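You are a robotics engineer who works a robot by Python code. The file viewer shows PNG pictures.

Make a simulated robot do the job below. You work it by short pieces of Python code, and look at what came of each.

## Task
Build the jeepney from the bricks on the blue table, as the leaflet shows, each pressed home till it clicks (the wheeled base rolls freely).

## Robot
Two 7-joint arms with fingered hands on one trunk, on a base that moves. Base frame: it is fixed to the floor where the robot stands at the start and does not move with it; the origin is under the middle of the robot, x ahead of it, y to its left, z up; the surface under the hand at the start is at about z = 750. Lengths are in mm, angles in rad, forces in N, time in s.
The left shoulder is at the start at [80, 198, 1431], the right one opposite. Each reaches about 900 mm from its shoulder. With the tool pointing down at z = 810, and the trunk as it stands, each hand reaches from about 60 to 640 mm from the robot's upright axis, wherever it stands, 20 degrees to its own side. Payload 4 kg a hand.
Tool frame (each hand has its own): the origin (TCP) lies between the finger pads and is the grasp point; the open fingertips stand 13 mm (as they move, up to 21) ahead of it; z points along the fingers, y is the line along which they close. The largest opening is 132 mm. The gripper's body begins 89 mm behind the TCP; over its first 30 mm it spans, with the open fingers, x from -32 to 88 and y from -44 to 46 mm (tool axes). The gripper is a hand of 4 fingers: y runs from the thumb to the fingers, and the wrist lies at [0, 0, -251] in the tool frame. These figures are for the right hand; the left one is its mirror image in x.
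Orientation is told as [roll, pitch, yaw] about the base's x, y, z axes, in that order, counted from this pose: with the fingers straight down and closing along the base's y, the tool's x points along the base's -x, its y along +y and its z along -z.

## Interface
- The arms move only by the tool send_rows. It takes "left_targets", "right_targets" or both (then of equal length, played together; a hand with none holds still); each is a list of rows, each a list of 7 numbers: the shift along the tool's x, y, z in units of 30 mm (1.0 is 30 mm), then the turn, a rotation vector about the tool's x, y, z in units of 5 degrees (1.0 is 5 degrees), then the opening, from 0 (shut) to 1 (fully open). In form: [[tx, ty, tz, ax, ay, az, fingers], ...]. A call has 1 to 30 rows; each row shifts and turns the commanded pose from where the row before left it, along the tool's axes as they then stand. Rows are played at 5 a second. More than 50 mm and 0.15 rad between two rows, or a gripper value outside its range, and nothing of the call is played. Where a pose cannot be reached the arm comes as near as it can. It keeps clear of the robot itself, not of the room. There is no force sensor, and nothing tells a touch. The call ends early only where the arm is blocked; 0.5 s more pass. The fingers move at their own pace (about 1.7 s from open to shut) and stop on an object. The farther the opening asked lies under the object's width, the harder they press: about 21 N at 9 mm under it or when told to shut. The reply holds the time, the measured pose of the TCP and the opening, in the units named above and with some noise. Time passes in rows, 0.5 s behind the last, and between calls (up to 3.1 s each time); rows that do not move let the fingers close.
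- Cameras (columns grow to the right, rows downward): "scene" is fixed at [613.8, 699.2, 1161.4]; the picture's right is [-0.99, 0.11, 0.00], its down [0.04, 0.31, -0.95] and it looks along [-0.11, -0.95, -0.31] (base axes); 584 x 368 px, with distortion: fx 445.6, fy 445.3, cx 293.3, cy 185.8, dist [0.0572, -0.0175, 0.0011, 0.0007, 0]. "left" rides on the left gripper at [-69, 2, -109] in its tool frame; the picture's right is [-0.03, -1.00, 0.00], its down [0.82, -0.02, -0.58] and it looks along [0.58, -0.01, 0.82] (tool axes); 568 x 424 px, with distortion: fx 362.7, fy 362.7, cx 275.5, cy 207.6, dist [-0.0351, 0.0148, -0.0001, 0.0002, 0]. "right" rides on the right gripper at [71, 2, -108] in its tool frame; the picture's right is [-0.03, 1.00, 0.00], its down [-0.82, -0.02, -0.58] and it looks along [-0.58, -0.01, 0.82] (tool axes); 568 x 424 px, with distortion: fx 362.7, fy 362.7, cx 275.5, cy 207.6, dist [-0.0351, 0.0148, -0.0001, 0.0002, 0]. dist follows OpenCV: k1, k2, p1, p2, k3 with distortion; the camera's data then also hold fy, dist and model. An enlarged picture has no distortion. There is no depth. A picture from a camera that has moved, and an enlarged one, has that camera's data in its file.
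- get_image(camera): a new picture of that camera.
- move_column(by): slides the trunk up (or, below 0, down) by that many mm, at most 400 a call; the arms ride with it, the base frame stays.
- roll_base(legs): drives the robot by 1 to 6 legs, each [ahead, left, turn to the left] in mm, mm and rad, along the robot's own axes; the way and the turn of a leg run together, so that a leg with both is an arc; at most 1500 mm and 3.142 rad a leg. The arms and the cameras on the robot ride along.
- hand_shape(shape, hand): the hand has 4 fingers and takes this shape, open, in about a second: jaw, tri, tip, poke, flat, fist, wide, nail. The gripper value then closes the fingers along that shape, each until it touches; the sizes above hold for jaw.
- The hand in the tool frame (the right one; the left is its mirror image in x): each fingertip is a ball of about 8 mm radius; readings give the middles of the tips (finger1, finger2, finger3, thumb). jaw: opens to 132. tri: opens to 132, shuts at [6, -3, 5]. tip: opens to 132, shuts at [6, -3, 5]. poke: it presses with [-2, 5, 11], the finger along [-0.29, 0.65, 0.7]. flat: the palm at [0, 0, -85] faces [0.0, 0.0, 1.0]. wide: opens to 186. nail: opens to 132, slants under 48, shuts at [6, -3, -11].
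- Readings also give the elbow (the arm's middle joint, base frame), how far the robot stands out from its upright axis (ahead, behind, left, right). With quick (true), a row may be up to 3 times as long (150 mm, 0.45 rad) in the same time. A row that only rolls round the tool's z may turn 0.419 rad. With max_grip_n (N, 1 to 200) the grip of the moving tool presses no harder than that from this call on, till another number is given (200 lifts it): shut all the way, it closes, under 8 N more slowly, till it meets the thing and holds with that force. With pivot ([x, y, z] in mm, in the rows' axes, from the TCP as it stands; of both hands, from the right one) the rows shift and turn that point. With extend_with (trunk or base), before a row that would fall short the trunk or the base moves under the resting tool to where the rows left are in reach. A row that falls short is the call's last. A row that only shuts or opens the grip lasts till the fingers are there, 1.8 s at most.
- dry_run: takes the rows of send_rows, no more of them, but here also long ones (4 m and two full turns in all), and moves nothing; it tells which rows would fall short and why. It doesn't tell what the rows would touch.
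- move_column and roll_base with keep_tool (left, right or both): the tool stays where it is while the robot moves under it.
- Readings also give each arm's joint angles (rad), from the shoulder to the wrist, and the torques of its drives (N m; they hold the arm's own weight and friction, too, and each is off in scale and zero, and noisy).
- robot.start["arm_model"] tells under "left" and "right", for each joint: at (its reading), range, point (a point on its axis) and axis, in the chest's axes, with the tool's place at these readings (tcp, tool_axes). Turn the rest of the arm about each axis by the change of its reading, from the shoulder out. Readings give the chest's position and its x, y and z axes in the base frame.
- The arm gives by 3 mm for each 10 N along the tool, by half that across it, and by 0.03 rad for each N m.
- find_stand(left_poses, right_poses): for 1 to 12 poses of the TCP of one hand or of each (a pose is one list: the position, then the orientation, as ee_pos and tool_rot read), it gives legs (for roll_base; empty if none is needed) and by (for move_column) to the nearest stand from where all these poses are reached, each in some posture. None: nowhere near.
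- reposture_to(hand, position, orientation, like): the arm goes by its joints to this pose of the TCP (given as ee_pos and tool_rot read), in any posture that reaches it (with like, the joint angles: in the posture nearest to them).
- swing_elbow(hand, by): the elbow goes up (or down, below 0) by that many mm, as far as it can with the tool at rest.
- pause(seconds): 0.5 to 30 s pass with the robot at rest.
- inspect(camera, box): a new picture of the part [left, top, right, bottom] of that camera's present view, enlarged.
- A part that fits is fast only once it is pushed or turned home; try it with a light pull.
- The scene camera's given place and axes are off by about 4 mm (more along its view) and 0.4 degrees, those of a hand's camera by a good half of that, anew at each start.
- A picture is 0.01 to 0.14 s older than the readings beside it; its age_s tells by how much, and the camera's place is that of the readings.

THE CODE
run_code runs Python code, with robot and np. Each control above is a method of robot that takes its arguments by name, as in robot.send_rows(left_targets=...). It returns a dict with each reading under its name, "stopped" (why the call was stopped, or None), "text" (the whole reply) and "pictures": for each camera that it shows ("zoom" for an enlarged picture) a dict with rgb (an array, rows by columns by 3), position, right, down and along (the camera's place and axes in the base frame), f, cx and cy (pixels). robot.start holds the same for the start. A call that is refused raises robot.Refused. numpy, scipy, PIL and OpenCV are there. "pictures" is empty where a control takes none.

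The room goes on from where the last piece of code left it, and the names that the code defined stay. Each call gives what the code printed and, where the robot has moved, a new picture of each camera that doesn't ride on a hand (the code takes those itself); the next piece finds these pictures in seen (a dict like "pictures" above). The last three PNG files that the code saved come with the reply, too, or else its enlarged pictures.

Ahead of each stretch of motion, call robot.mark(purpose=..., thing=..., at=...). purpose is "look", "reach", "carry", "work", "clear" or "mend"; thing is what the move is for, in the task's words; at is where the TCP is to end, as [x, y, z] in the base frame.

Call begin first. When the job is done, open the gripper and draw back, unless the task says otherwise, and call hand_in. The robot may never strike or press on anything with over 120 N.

Request:
begin()

```text
The code runs in /workdir/runs/start0.
clock: 0.0
left_ee_pos: [459.1, -18.2, 1003.6]
left_tool_rot: [0.001, 0.002, 0.0]
left_gripper_width: 131.9
left_shape: jaw
left_fingertips: [[-18.0, 74.3, 4.8], [17.7, 74.1, 5.0], [18.5, -73.7, 5.5], [-18.2, -74.1, 4.5]]
left_joint angles: [-0.517, 0.11, 0.517, 1.417, 1.909, 2.793, -2.285]
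left_joint torques: [0.65, 12.5, 10.53, 5.13, 0.01, 0.02, -0.1]
left_elbow: [205.5, 124.7, 1148.4]
right_ee_pos: [300.1, -346.6, 968.6]
right_tool_rot: [-0.001, 0.0, 0.002]
right_gripper_width: 132.1
right_shape: jaw
right_fingertips: [[17.5, 74.4, 5.3], [-18.0, 73.7, 4.9], [-17.8, -74.4, 5.3], [17.4, -74.4, 4.7]]
right_joint angles: [0.597, -0.728, 0.983, 1.66, 0.96, -2.468, -1.206]
right_joint torques: [0.42, 3.7, 10.18, 7.84, -0.2, 0.01, 0.05]
right_elbow: [47.1, -176.7, 1148.6]
trunk travel left (down, up): [-840.0, 0.0]
robot x, y, heading: [-0.9, 2.2, -0.001]
stands out: [554.0, 275.0, 289.0, 430.0]
chest position: [1.8, -1.2, 1430.7]
chest axes: [[1.0, 0.0, -0.0014], [0.0, 1.0, 0.0008], [0.0014, -0.0008, 1.0]]
at 0 s; pictures: scene
```

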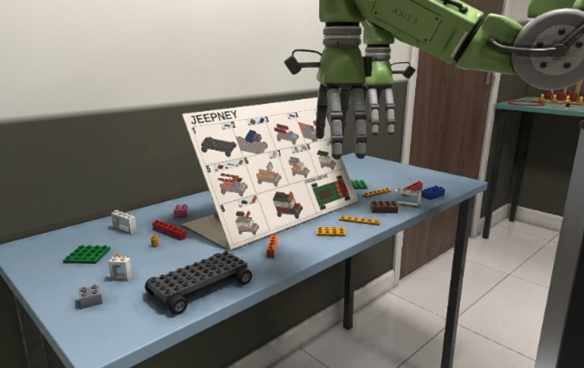

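```python
import numpy as np, cv2
from PIL import Image
print(robot.start.keys())
print(robot.start['text'] if 'text' in robot.start else '')
print(robot.start['arm_model'])
def save(p,name,scale=1):
    im=Image.fromarray(p['rgb'])
    if scale!=1: im=im.resize((int(im.width*scale),int(im.height*scale)),Image.LANCZOS)
    im.save(name)
r=robot.inspect(camera='scene',box=[175,90,365,255])
z=r['pictures']['zoom']; print({k:v for k,v in z.items() if k!='rgb'}, z['rgb'].shape)
save(z,'a.png')
L=robot.get_image(camera='left'); save(L['pictures']['left'],'l.png',1.5)
R=robot.get_image(camera='right'); save(R['pictures']['right'],'r.png',1.5)
print({k:v for k,v in L['pictures']['left'].items() if k!='rgb'})
```

```text
dict_keys(['stopped', 'text', 'clock', 'left_ee_pos', 'left_tool_rot', 'left_gripper_width', 'left_shape', 'left_fingertips', 'left_joint angles', 'left_joint torques', 'left_elbow', 'right_ee_pos', 'right_tool_rot', 'right_gripper_width', 'right_shape', 'right_fingertips', 'right_joint angles', 'right_joint torques', 'right_elbow', 'trunk travel left (down, up)', 'robot x, y, heading', 'stands out', 'chest position', 'chest axes', 'pictures', 'arm_model'])
clock: 0.0
left_ee_pos: [459.1, -18.2, 1003.6]
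left_tool_rot: [0.001, 0.002, 0.0]
left_gripper_width: 131.9
left_shape: jaw
left_fingertips: [[-18.0, 74.3, 4.8], [17.7, 74.1, 5.0], [18.5, -73.7, 5.5], [-18.2, -74.1, 4.5]]
left_joint angles: [-0.517, 0.11, 0.517, 1.417, 1.909, 2.793, -2.285]
left_joint torques: [0.65, 12.5, 10.53, 5.13, 0.01, 0.02, -0.1]
left_elbow: [205.5, 124.7, 1148.4]
right_ee_pos: [300.1, -346.6, 968.6]
right_tool_rot: [-0.001, 0.0, 0.002]
right_gripper_width: 132.1
right_shape: jaw
right_fingertips: [[17.5, 74.4, 5.3], [-18.0, 73.7, 4.9], [-17.8, -74.4, 5.3], [17.4, -74.4, 4.7]]
right_joint angles: [0.597, -0.728, 0.983, 1.66, 0.96, -2.468, -1.206]
right_joint torques: [0.42, 3.7, 10.18, 7.84, -0.2, 0.01, 0.05]
right_elbow: [47.1, -176.7, 1148.6]
trunk travel left (down, up): [-840.0, 0.0]
robot x, y, heading: [-0.9, 2.2, -0.001]
stands out: [554.0, 275.0, 289.0, 430.0]
chest position: [1.8, -1.2, 1430.7]
chest axes: [[1.0, 0.0, -0.0014], [0.0, 1.0, 0.0008], [0.0014, -0.0008, 1.0]]
{'left': {'at': [-0.51732, 0.10978, 0.51662, 1.41703, 1.90939, 2.79288, -2.28551], 'range': [[-1.8675, 1.8675], [-1.15192, 2.16421], [-0.45379, 1.65806], [0.03491, 2.56563], [-2.86234, 2.86234], [-2.86234, 2.86234], [-3.00197, 3.00197]], 'point': [[77.9, 198.7, 100.1], [78.0, 198.6, 0.1], [94.2, 189.4, -166.8], [205.3, 126.2, -281.5], [295.1, 75.1, -269.0], [455.6, -16.2, -174.2], [455.7, -16.2, -244.2]], 'axis': [[-0.0014, 0.0008, 1.0], [-0.4945, -0.8692, 0.0], [-0.4945, -0.8692, 0.0], [-0.4945, -0.8692, 0.0], [-0.7732, 0.4399, -0.4567], [-0.5687, 0.6545, 0.4982], [-0.0021, 0.0012, 1.0]], 'slides': [False, False, False, False, False, False, False], 'tcp': [456.1, -16.5, -425.6], 'tool_axes': [[-1.0, -0.0002, -0.0021], [-0.0002, 1.0, -0.0012], [0.0021, -0.0012, -1.0]]}, 'right': {'at': [0.59655, -0.72728, 0.98192, 1.65963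, 0.96063, -2.46842, -1.20672], 'range': [[-1.8675, 1.8675], [-1.15192, 2.16421], [-0.45379, 1.65806], [0.03491, 2.56563], [-2.86234, 2.86234], [-2.86234, 2.86234], [-3.00197, 3.00197]], 'point': [[77.9, -196.3, 100.4], [78.0, -196.4, 0.4], [-14.2, -133.8, -125.2], [49.9, -177.3, -278.6], [136.0, -235.7, -279.4], [297.5, -345.4, -209.3], [297.6, -345.5, -279.3]], 'axis': [[0.0014, -0.0008, -1.0], [-0.5618, -0.8273, -0.0001], [-0.5618, -0.8273, -0.0001], [-0.5618, -0.8273, -0.0001], [0.7785, -0.5288, 0.3382], [0.3092, -0.8097, -0.4988], [0.0021, -0.0009, -1.0]], 'slides': [False, False, False, False, False, False, False], 'tcp': [298.0, -345.7, -460.6], 'tool_axes': [[-1.0, 0.0002, -0.0021], [0.0001, 1.0, -0.0009], [0.0021, -0.0009, -1.0]]}}
{'position': array([ 613.8,  699.2, 1161.4]), 'right': array([-0.9934,  0.1145,  0.    ]), 'down': array([ 0.0353,  0.3061, -0.9514]), 'along': array([-0.109 , -0.9451, -0.3081]), 'f': 1006.4, 'cx': 344.2, 'cy': 216.0, 'age_s': 0.064} (372, 584, 3)
{'position': array([ 529.4,  -17. , 1111.1]), 'right': array([ 0.0258, -0.9997, -0.0011]), 'down': array([-0.8156, -0.0217,  0.5782]), 'along': array([-0.578 , -0.0141, -0.8158]), 'f': 362.7, 'cx': 275.5, 'cy': 207.6, 'fy': 362.7, 'dist': array([-0.0351,  0.0148, -0.0001,  0.0002,  0.    ]), 'model': 'radial', 'age_s': 0.019}
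at 0 s; pictures: a.png, l.png, r.png
```

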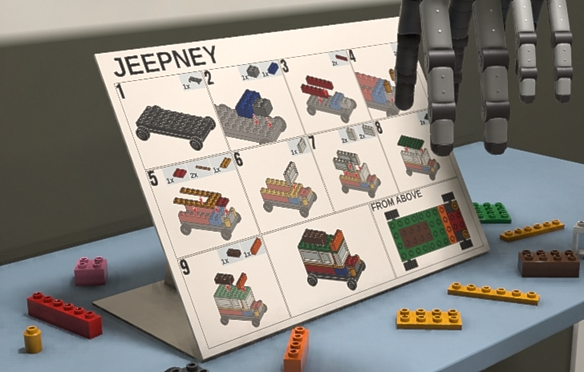

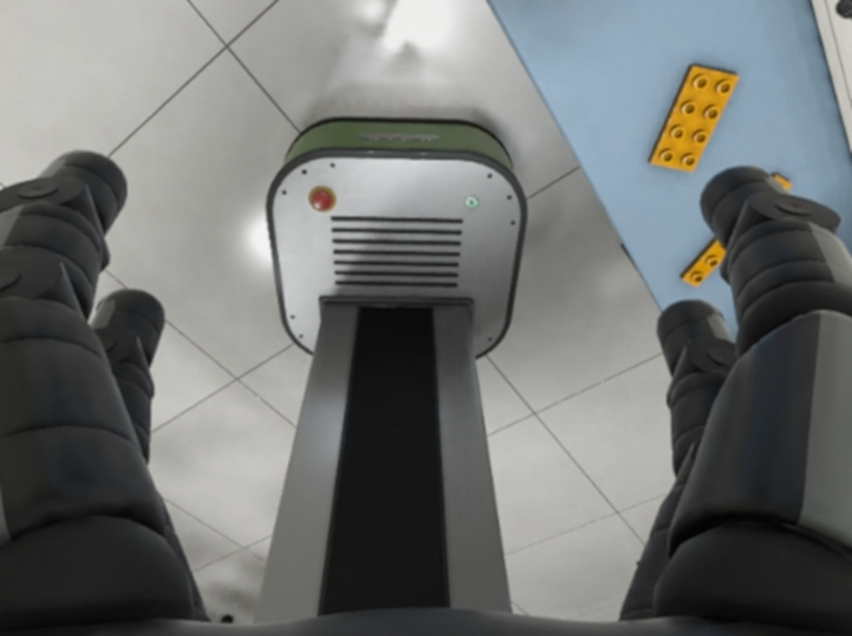

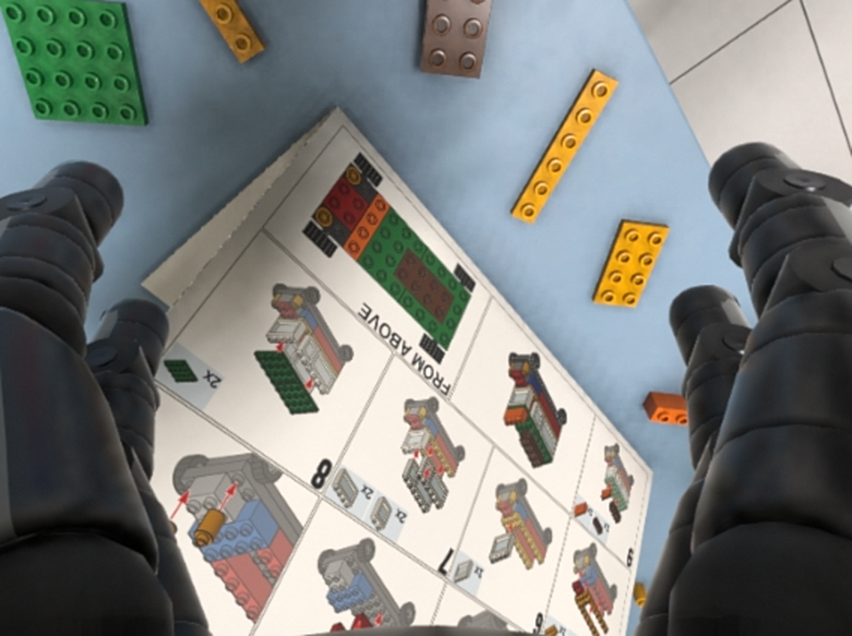

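```python
def zoom(cam,box,name,scale=1.7):
    r=robot.inspect(camera=cam,box=box)
    z=r['pictures']['zoom']; save(z,name,scale); return z
z1=zoom('scene',[190,112,280,168],'a.png',2)
z2=zoom('scene',[255,105,345,161],'b.png',2)
z3=zoom('scene',[203,150,293,206],'c.png',2)
print(z1['rgb'].shape,z1['f'])
```

```text
(372, 584, 3) 2900.4
at 0 s; pictures: a.png, b.png, c.png
```

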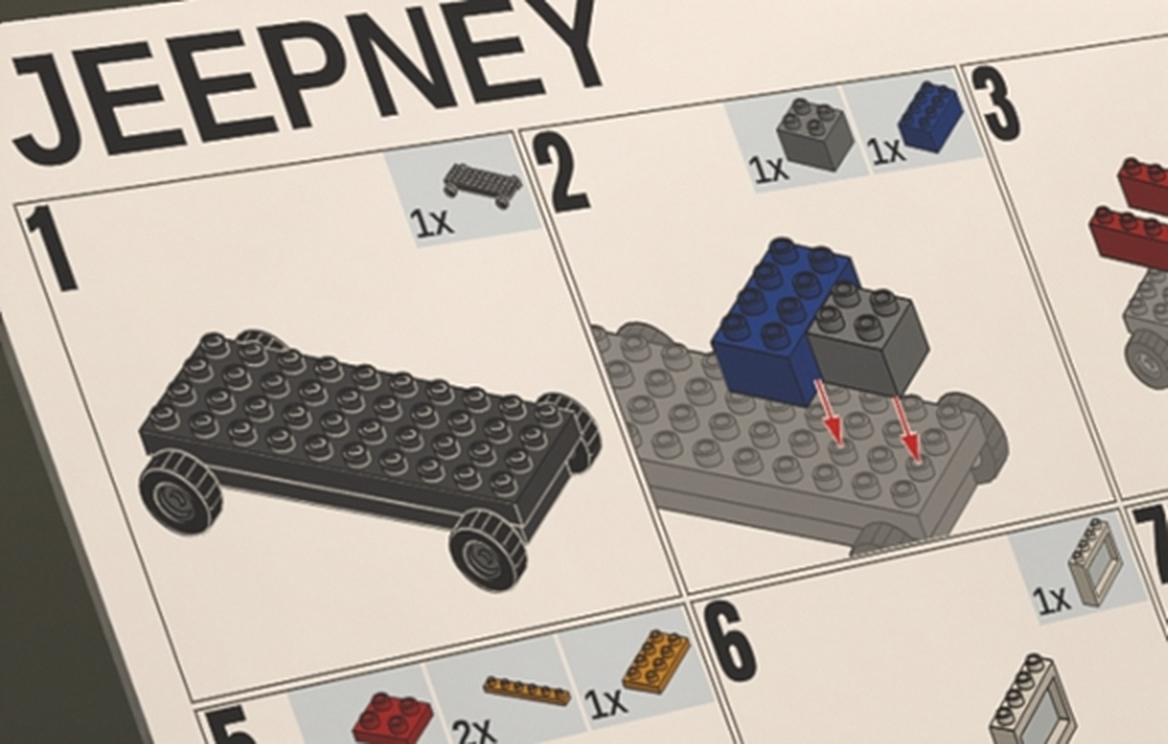

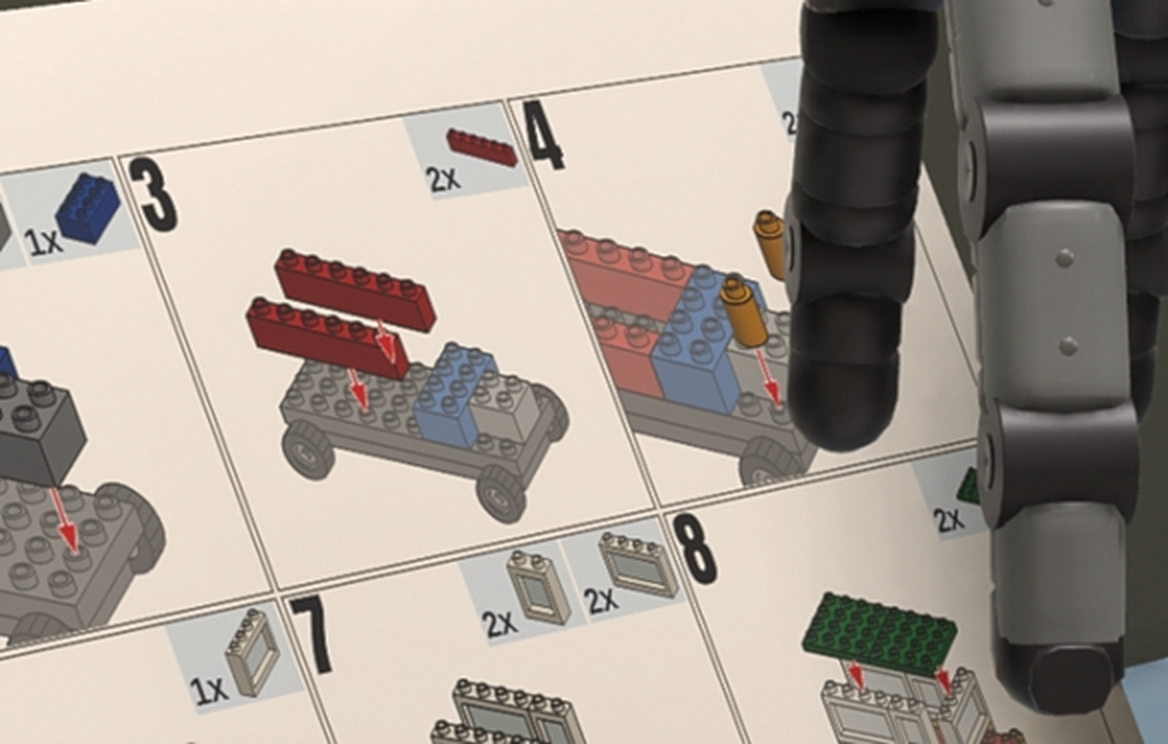

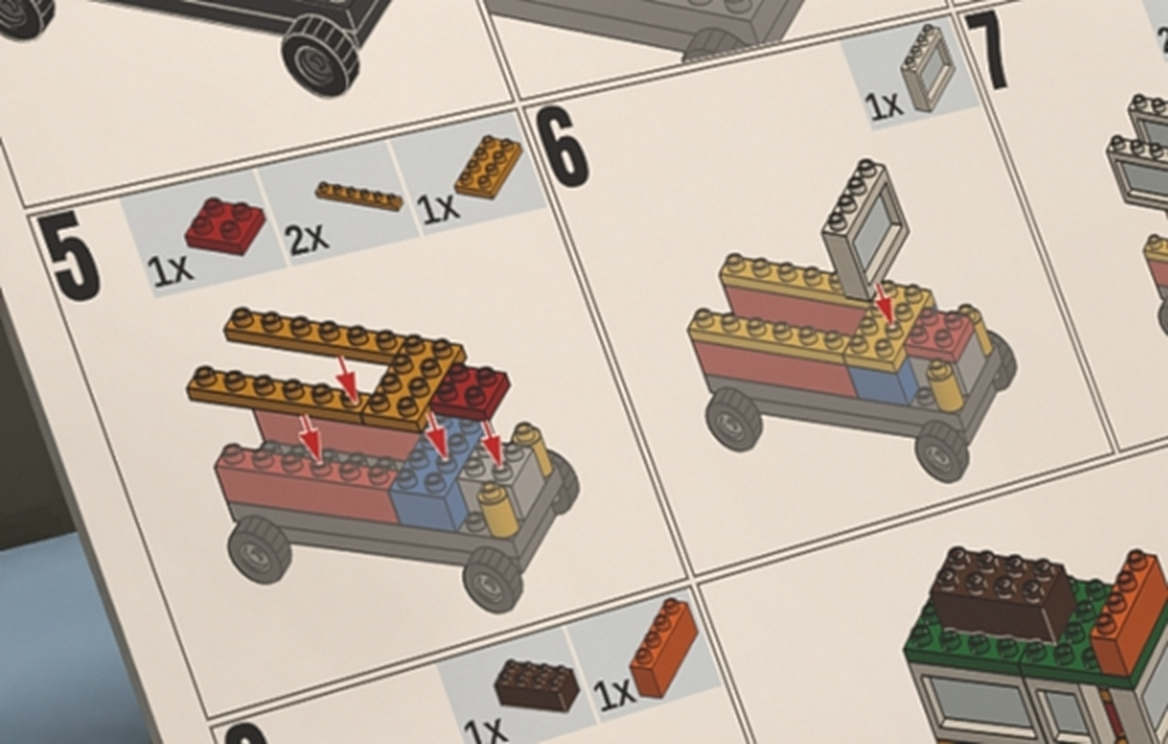

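```python
z1=zoom('scene',[270,138,350,188],'a.png',2)
z2=zoom('scene',[222,186,312,246],'b.png',2)
z3=zoom('scene',[290,170,360,214],'c.png',2)
```

```text
at 0 s; pictures: a.png, b.png, c.png
```

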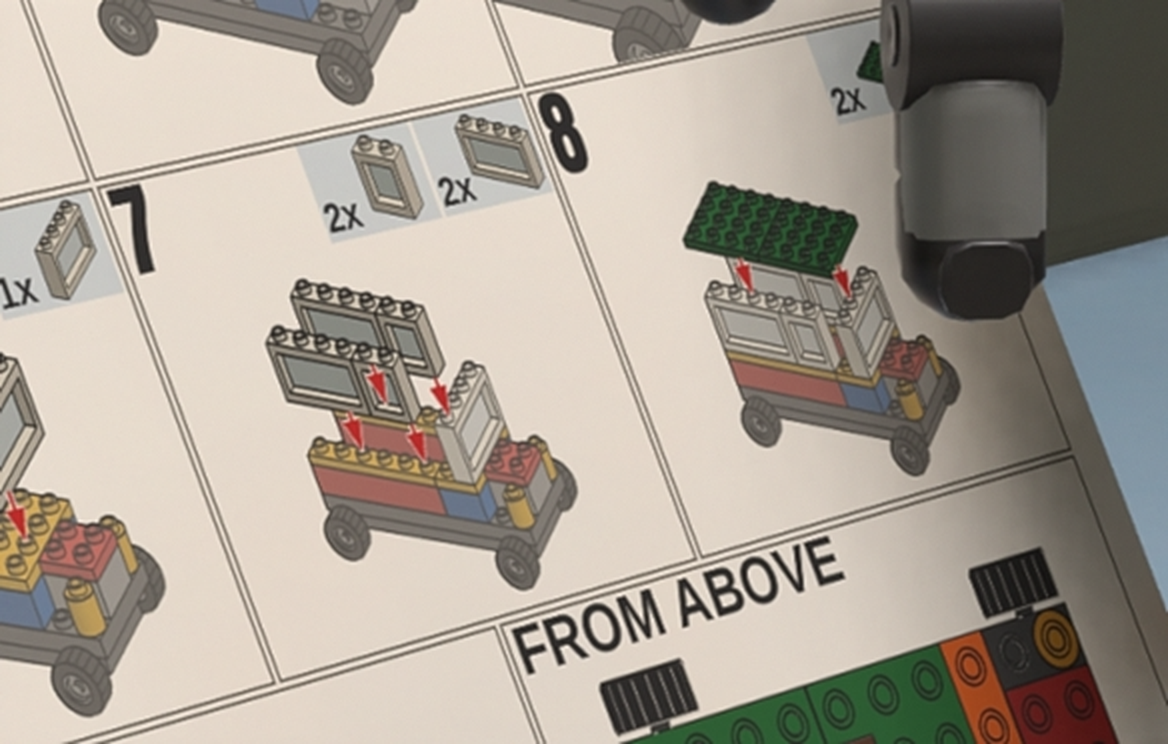

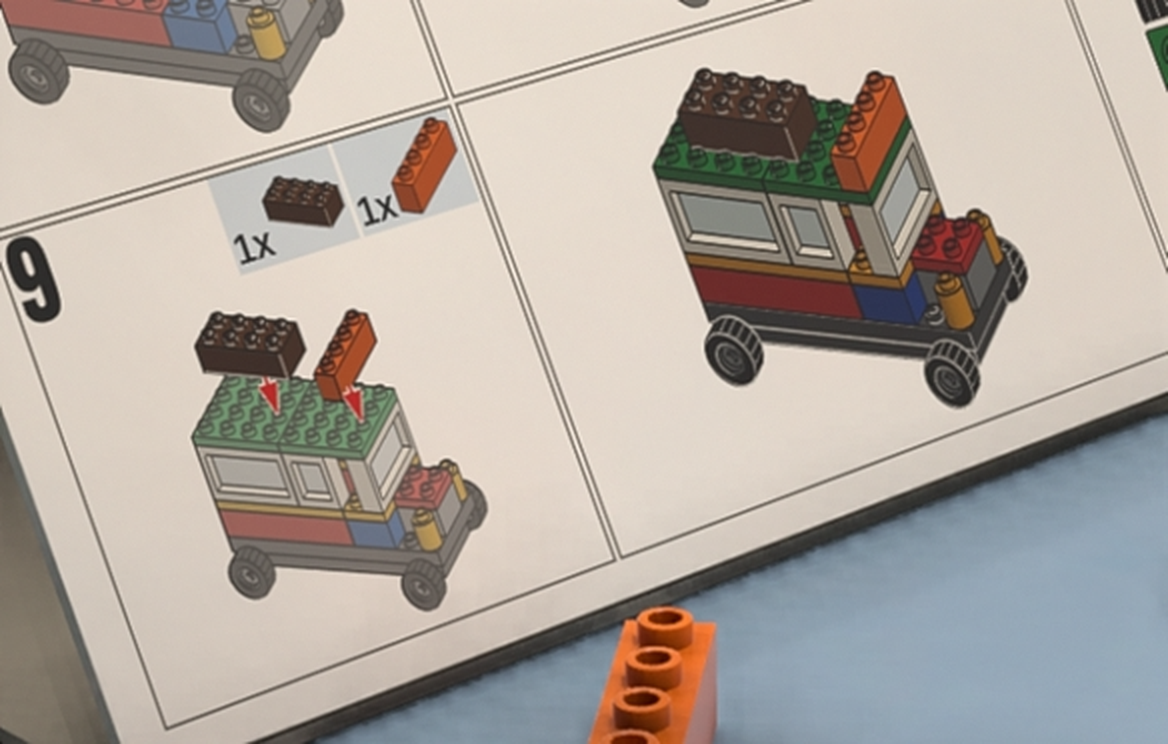

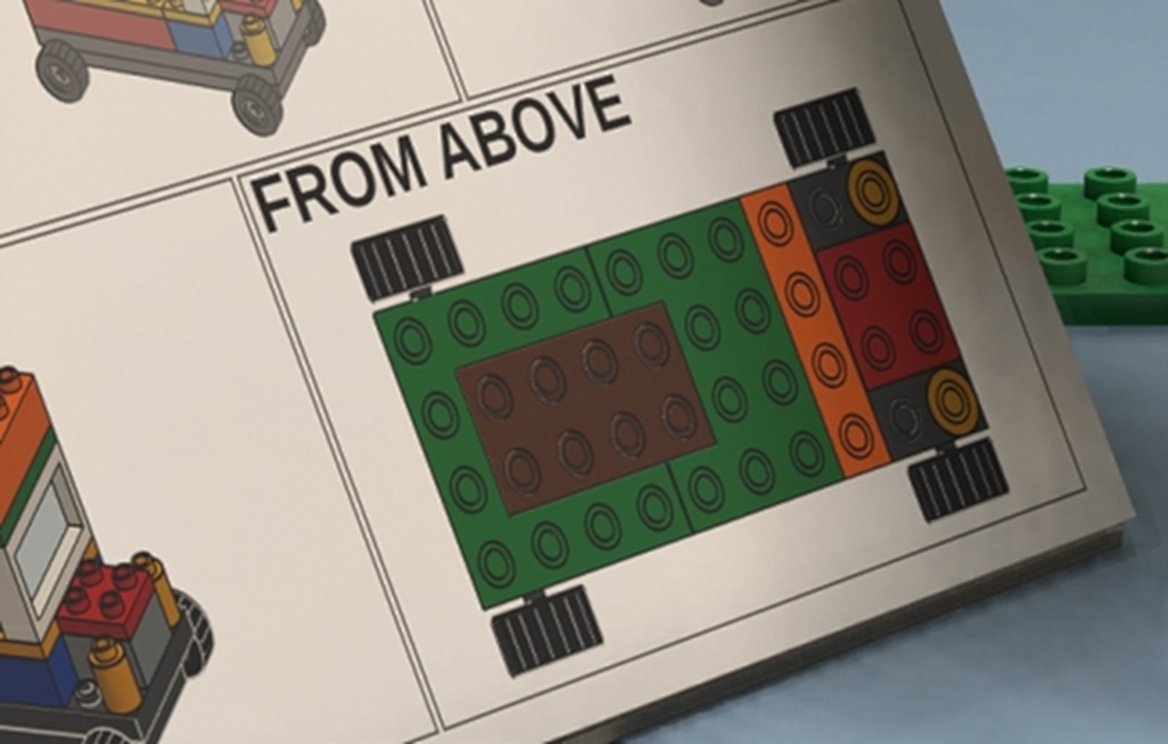

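```python
z1=zoom('right',[185,90,345,250],'a.png',2)
z2=zoom('right',[95,170,265,310],'b.png',2)
z3=zoom('right',[210,225,440,400],'c.png',2)
```

```text
at 0 s; pictures: a.png, b.png, c.png
```

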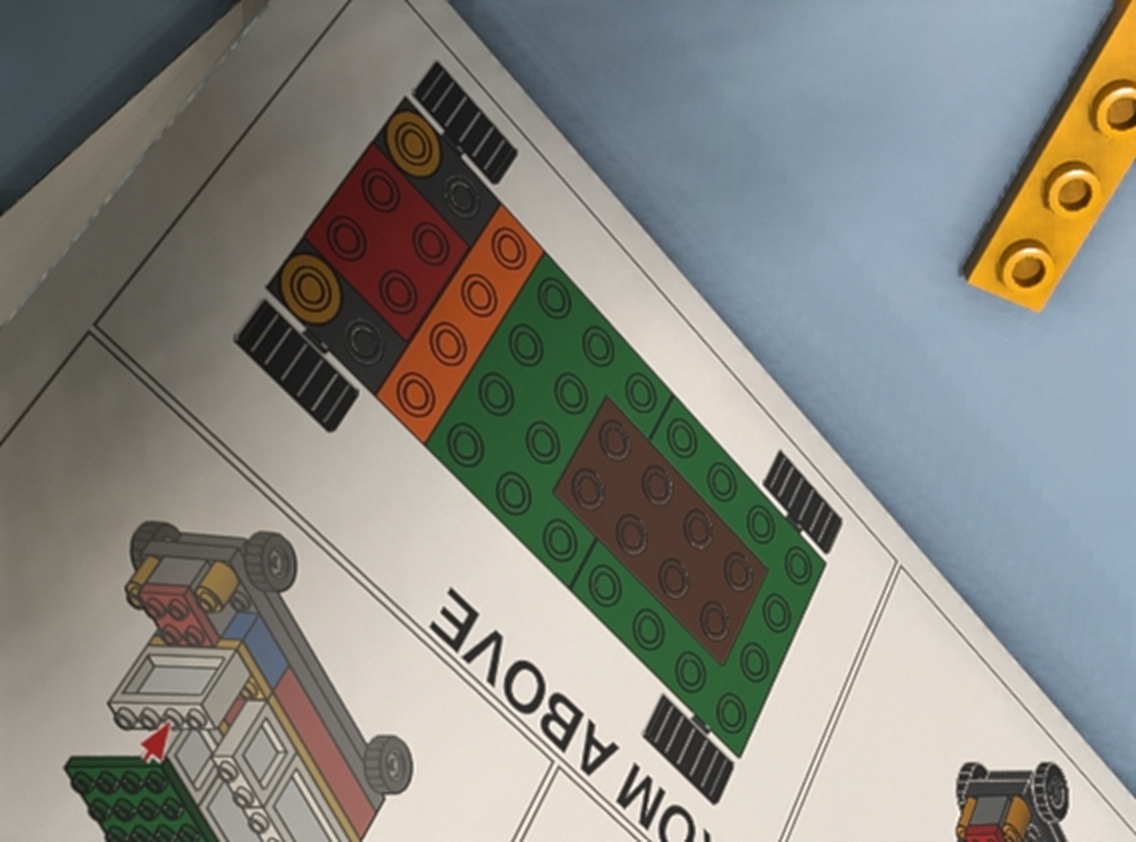

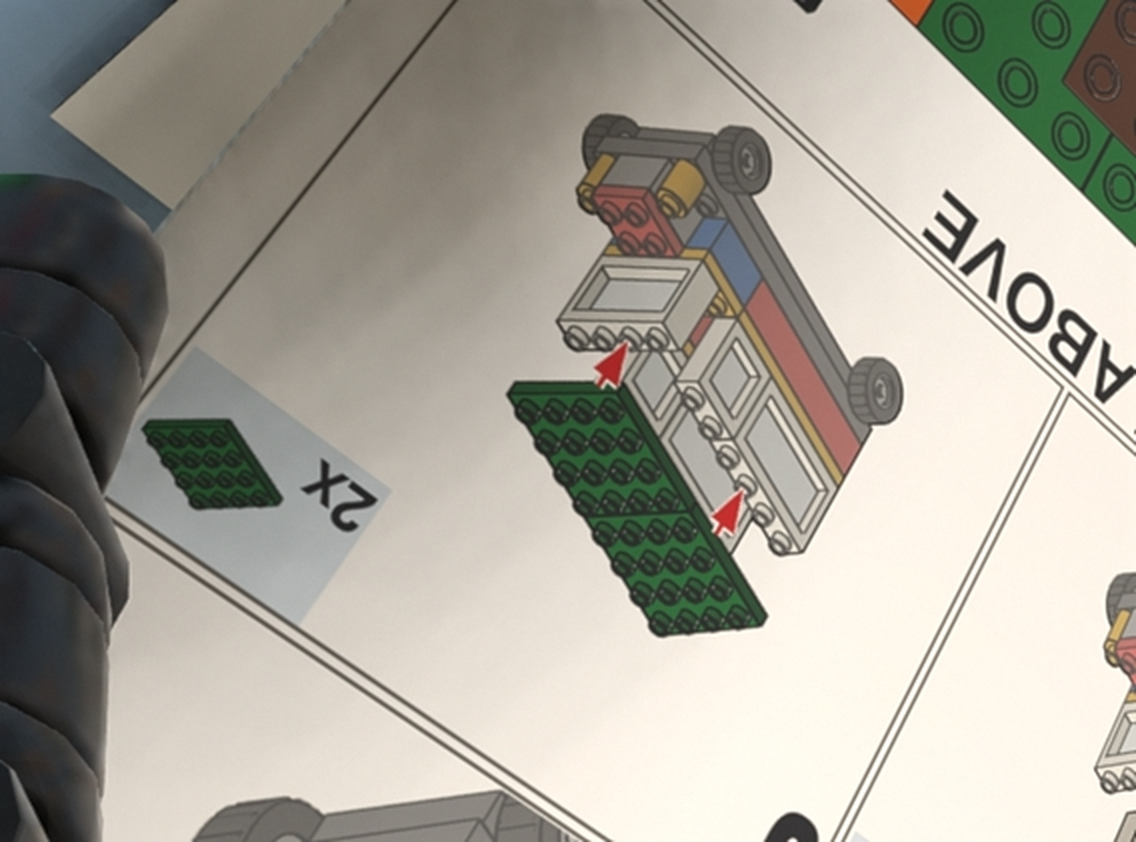

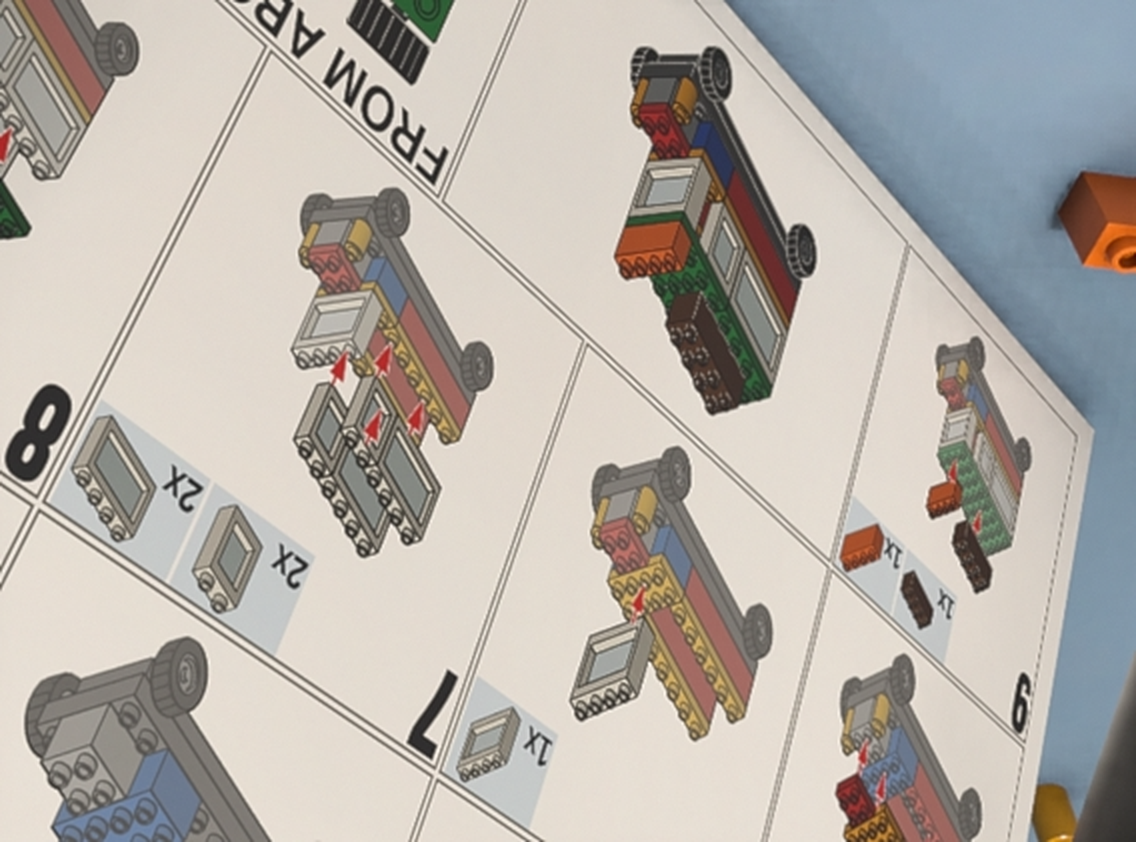

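```python
S1=zoom('scene',[50,190,200,320],'a.png',2)
S2=zoom('scene',[130,225,290,325],'b.png',2)
S3=zoom('scene',[305,160,465,260],'c.png',2)
```

```text
at 0 s; pictures: a.png, b.png, c.png
```

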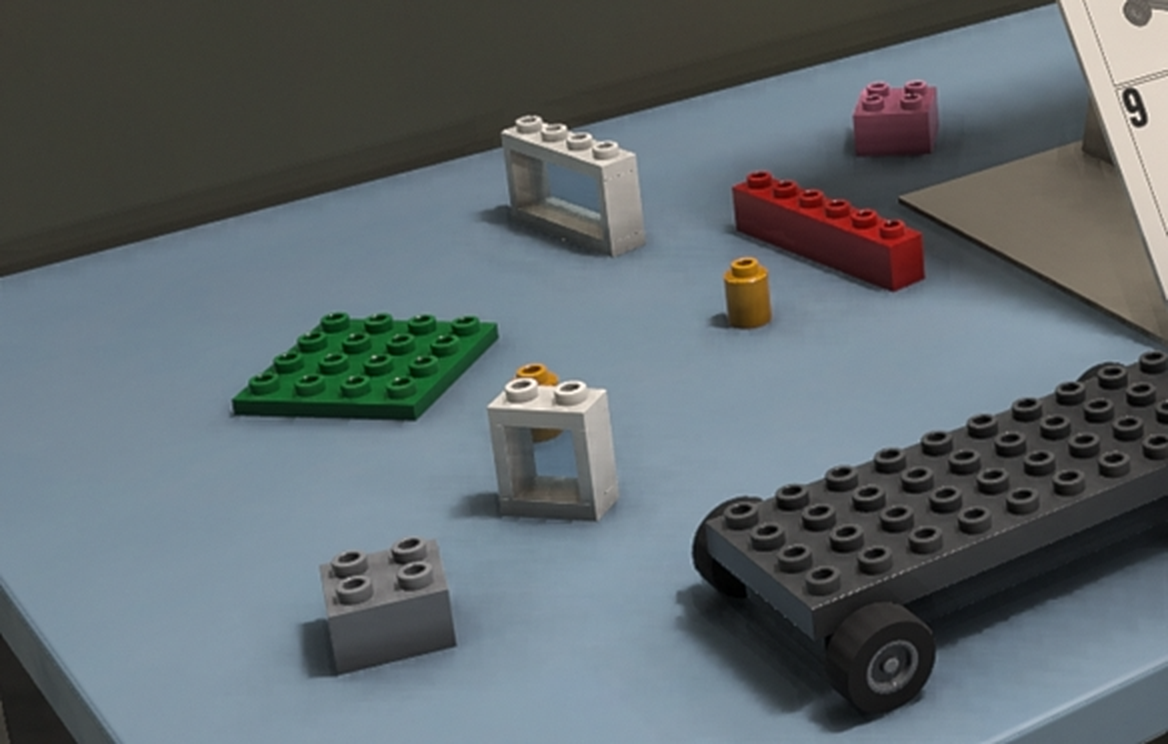

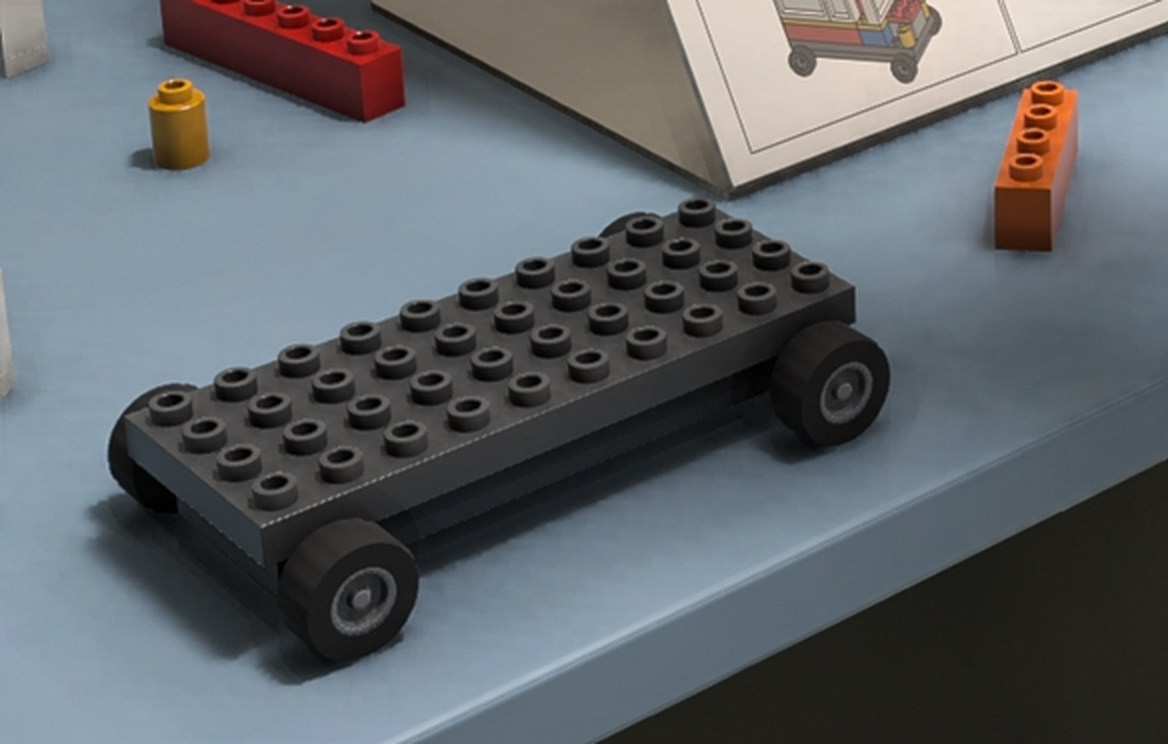

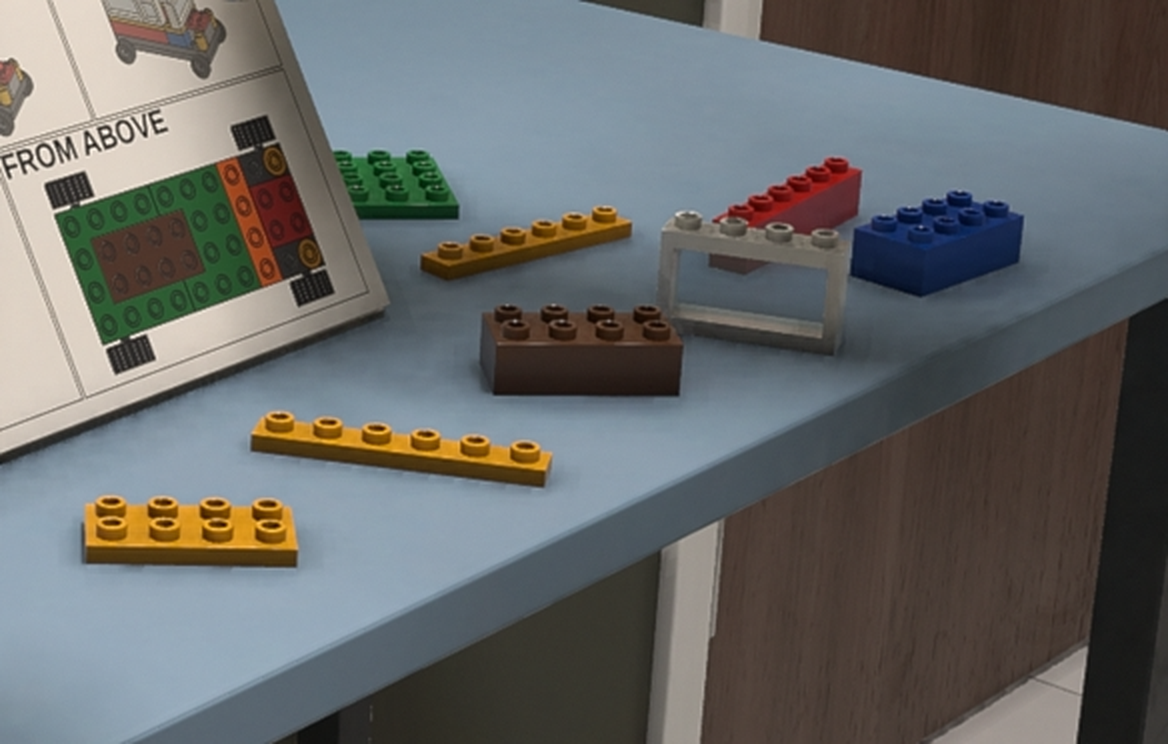

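```python
def ray(p,u,v):
    if 'dist' in p and p.get('dist') is not None:
        K=np.array([[p['f'],0,p['cx']],[0,p.get('fy',p['f']),p['cy']],[0,0,1]])
        xy=cv2.undistortPoints(np.array([[[u,v]]],float),K,np.array(p['dist'],float))[0,0]
    else: xy=((u-p['cx'])/p['f'],(v-p['cy'])/p['f'])
    d=np.array(p['along'])+xy[0]*np.array(p['right'])+xy[1]*np.array(p['down'])
    return np.array(p['position'],float),d/np.linalg.norm(d)
def hit(p,u,v,z):
    o,d=ray(p,u,v); return o+d*(z-o[2])/d[2]
def proj(p,X):
    X=np.atleast_2d(np.array(X,float))-np.array(p['position'])
    x=X@np.array(p['right']);y=X@np.array(p['down']);z=X@np.array(p['along'])
    x=x/z;y=y/z
    if 'dist' in p and p.get('dist') is not None:
        k1,k2,p1,p2,k3=p['dist']; r2=x*x+y*y; s=1+k1*r2+k2*r2**2+k3*r2**3
        x,y=x*s+2*p1*x*y+p2*(r2+2*x*x),y*s+p1*(r2+2*y*y)+2*p2*x*y
    return np.stack([p['cx']+p['f']*x,p['cy']+p.get('fy',p['f'])*y],1)
def tri(rays):
    A=np.zeros((3,3));b=np.zeros(3)
    for o,d in rays:
        M=np.eye(3)-np.outer(d,d);A+=M;b+=M@o
    X=np.linalg.solve(A,b)
    return X,[np.linalg.norm(np.cross(X-o,d)) for o,d in rays]
np.set_printoptions(precision=2,suppress=True,linewidth=160)
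SC=robot.get_image(camera='scene')['pictures']['scene']
Rp=R['pictures']['right']; Lp=L['pictures']['left']
# triangulate yellow plate stud
print(tri([ray(S3,525/2,449/2),ray(Rp,600/1.5,90/1.5)]))
print(tri([ray(S3,280/2,417/2),ray(Rp,528/1.5,210/1.5)]))
print(tri([ray(S3,269/2,526/2),ray(Rp,656/1.5,236/1.5),ray(Lp,665/1.5,156/1.5)]))
print('table corners')
for uv in [(487,183),(357,154),(0,245),(0,268),(73,367),(100,367),(300,270)]:
    print(uv,hit(SC,*uv,750))
print('leaflet')
for uv in [(229,251),(357,203),(180,222)]:
    print(uv,hit(SC,*uv,750))
for n,(S,u,v) in dict(gray=(S1,390,640),green1=(S1,365,370),win2=(S1,555,505),round1=(S1,540,430),round2=(S1,750,318),win4a=(S1,575,230),red1=(S1,830,255),pink=(S1,895,145),orange=(S2,1035,205),
  yp24=(S3,190,548),y16a=(S3,400,460),brown=(S3,583,378),win4b=(S3,750,338),blue=(S3,935,265),red2=(S3,785,240),y16b=(S3,527,250),green2=(S3,380,195)).items():
    print(n,hit(S,u/2,v/2,750))
for uv in [(168,403),(273,485),(810,271),(697,207)]:
    print([hit(S2,uv[0]/2,uv[1]/2,z) for z in (785,790)])
```

```text
(array([ 307.31, -244.53,  760.72]), [np.float64(1.0489385195987906), np.float64(1.0489385195987697)])
(array([ 379.27, -278.05,  761.26]), [np.float64(1.4496588083746285), np.float64(1.4496588083746287)])
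(array([ 404.59, -190.1 ,  757.78]), [np.float64(4.746946940319332), np.float64(4.336377802570813), np.float64(5.76389305088302)])
table corners
(487, 183) [-116.95 -523.91  750.  ]
(357, 154) [ 180.02 -928.7   750.  ]
(0, 245) [1125.13 -234.31  750.  ]
(0, 268) [1075.09 -127.58  750.  ]
(73, 367) [845.36 173.22 750.  ]
(100, 367) [810.34 178.08 750.  ]
(300, 270) [514.88 -48.18 750.  ]
leaflet
(229, 251) [ 649.85 -144.65  750.  ]
(357, 203) [ 316.18 -394.97  750.  ]
(180, 222) [ 769.29 -315.04  750.  ]
gray [870.61  17.91 750.  ]
green1 [ 932.66 -162.54  750.  ]
win2 [842.46 -56.89 750.  ]
round1 [ 859.94 -109.35  750.  ]
round2 [ 805.05 -190.37  750.  ]
win4a [ 888.66 -281.3   750.  ]
red1 [ 784.06 -244.84  750.  ]
pink [ 773.18 -360.11  750.  ]
orange [ 562.28 -130.49  750.  ]
yp24 [ 424.59 -205.13  750.  ]
y16a [ 343.16 -265.96  750.  ]
brown [ 261.31 -330.87  750.  ]
win4b [ 189.68 -362.55  750.  ]
blue [  91.3  -431.35  750.  ]
red2 [ 137.29 -466.52  750.  ]
y16b [ 240.74 -466.34  750.  ]
green2 [ 280.02 -540.28  750.  ]
[array([769.09,  17.55, 785.  ]), array([767.02,  26.61, 790.  ])]
[array([740.13,  56.22, 785.  ]), array([738.45,  64.77, 790.  ])]
[array([624.06, -30.17, 785.  ]), array([623.92, -20.48, 790.  ])]
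[array([652.61, -68.66, 785.  ]), array([652.09, -58.46, 790.  ])]
at 0 s; pictures: none, as the robot has not moved
```

```python
import time
F1=zoom('scene',[295,80,415,170],'a.png',2)
F2=zoom('scene',[270,0,450,130],'b.png',2)
F3=zoom('right',[0,0,284,212],'c.png',2)
import os; print(os.cpu_count())
print([m for m in dir(robot) if not m.startswith('_')])
```

```text
2
['Refused', 'start']
at 0 s; pictures: a.png, b.png, c.png
```

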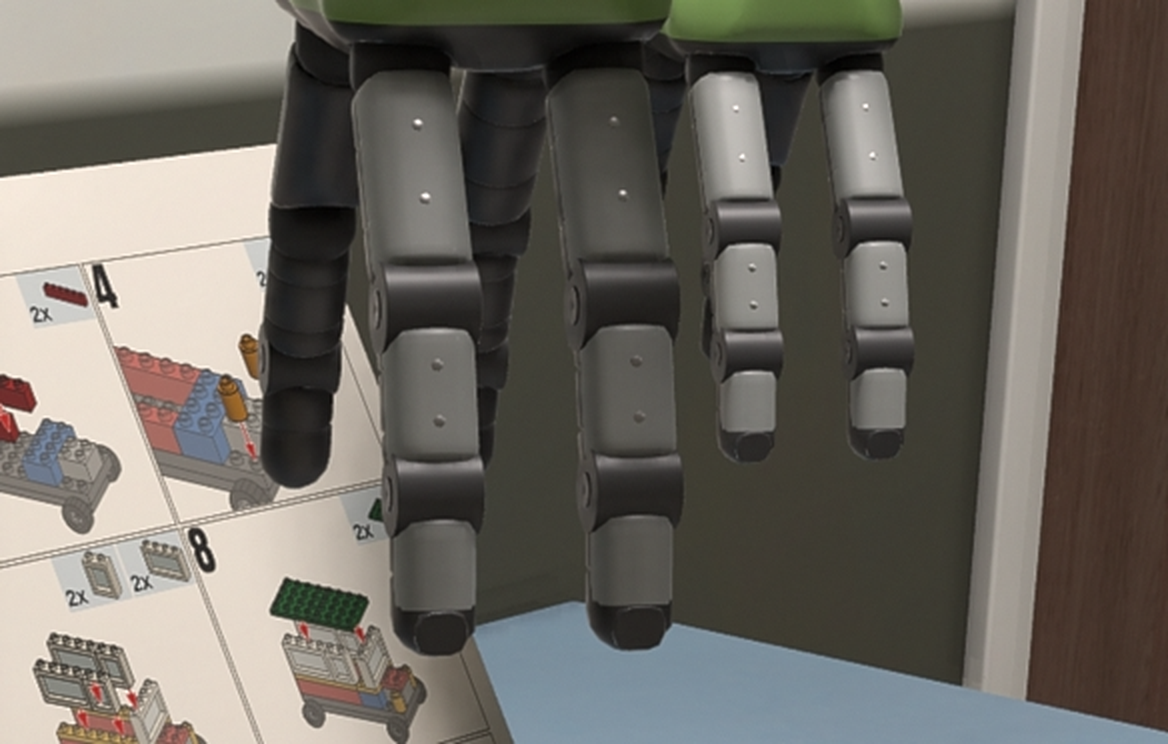

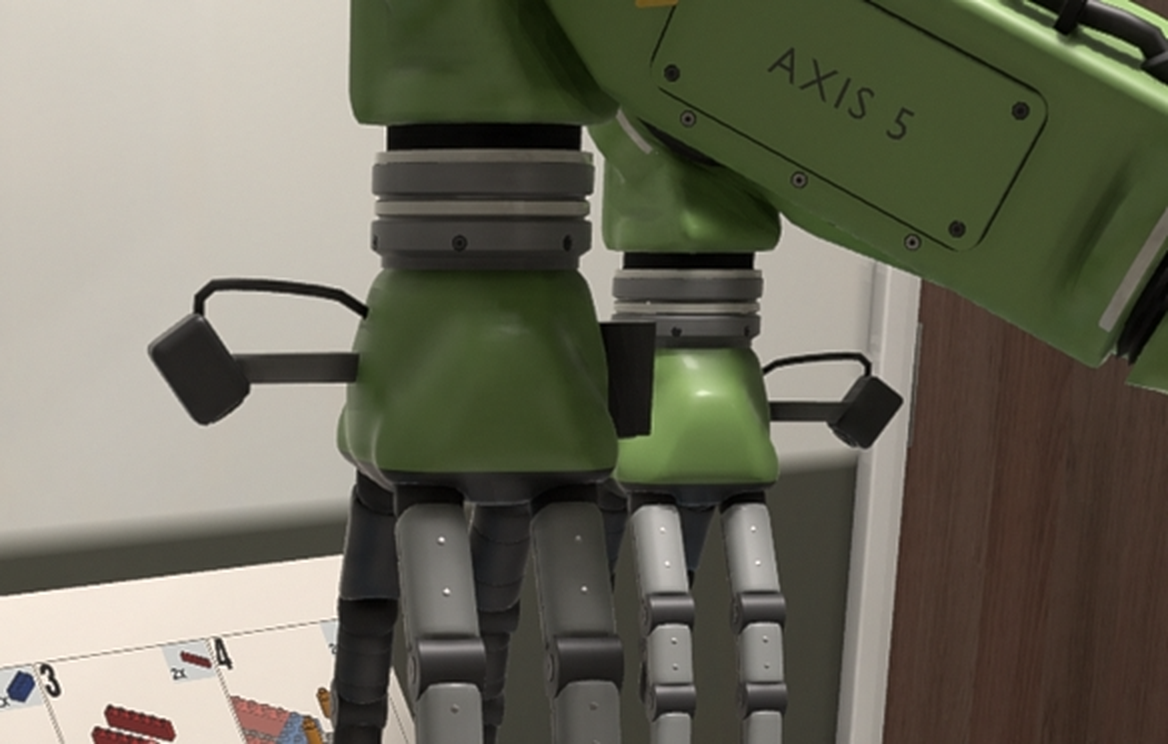

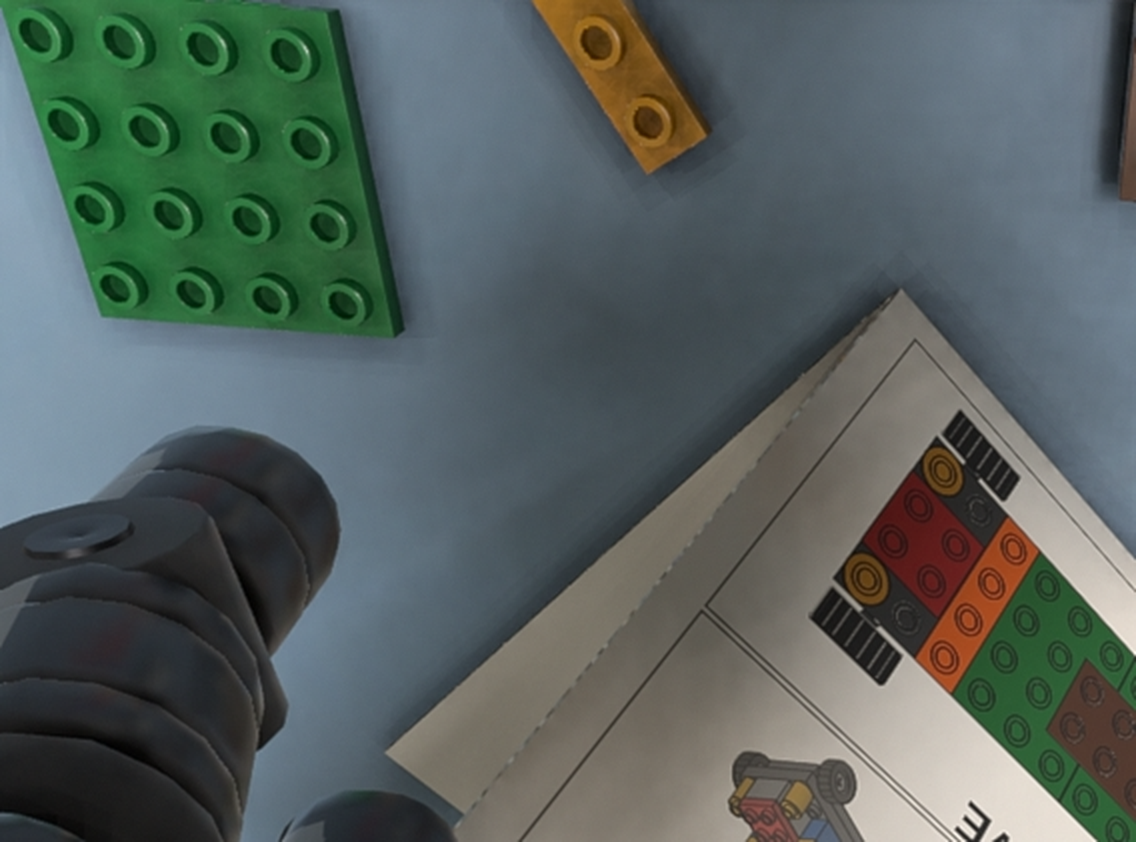

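```python
th=np.arctan2(178.08+523.91,810.34+116.95)
U=np.array([np.cos(th),np.sin(th),0]);W=np.array([np.sin(th),-np.cos(th),0]);Z=np.array([0,0,1.])
def tw(X): X=np.array(X); return np.array([X@U,X@W,X[2]])
def wt(u,w,z): return u*U+w*W+z*Z
print(np.degrees(th))
o,d=ray(SC,181,113); t=(430.5-o@U)/(d@U); print('top left',tw(o+t*d))
for i in range(6):
    r=robot.get_image(camera='left'); p=r['pictures']['left']
    print(p['position'],p['along']*100,p['right']*100,[k for k in r.keys()] if i==0 else '')
print(r['text'])
r=robot.inspect(camera='left',box=[400,20,520,130]); print(r['text']); print({k:v for k,v in r['pictures']['zoom'].items() if k!='rgb'})
A=zoom('scene',[160,170,250,255],'a.png',2)
B=zoom('scene',[0,100,300,368],'b.png',2)
```

```text
37.12695756669344
top left [ 430.5   658.31 1017.17]
[ 529.4  -17.  1111.1] [-57.8   -1.41 -81.58] [  2.58 -99.97  -0.11] ['stopped', 'text', 'taken', 'pictures']
[ 529.4  -17.  1111.1] [-57.8   -1.41 -81.58] [  2.58 -99.97  -0.11] 
[ 529.4  -17.  1111.1] [-57.8   -1.41 -81.58] [  2.58 -99.97  -0.11] 
[ 529.4  -17.  1111.1] [-57.8   -1.41 -81.58] [  2.58 -99.97  -0.11] 
[ 529.4  -17.  1111.1] [-57.8   -1.41 -81.58] [  2.58 -99.97  -0.11] 
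[ 529.4  -17.  1111.1] [-57.8   -1.41 -81.58] [  2.58 -99.97  -0.11] 
taken
3.73 times; it has an f, cx and cy of its own
{'position': array([ 529.4,  -17. , 1111.1]), 'right': array([ 0.03, -1.  , -0.  ]), 'down': array([-0.82, -0.02,  0.58]), 'along': array([-0.58, -0.01, -0.82]), 'f': 1353.5, 'cx': -413.9, 'cy': 712.3, 'age_s': 0.019}
at 0 s; pictures: a.png, b.png
```

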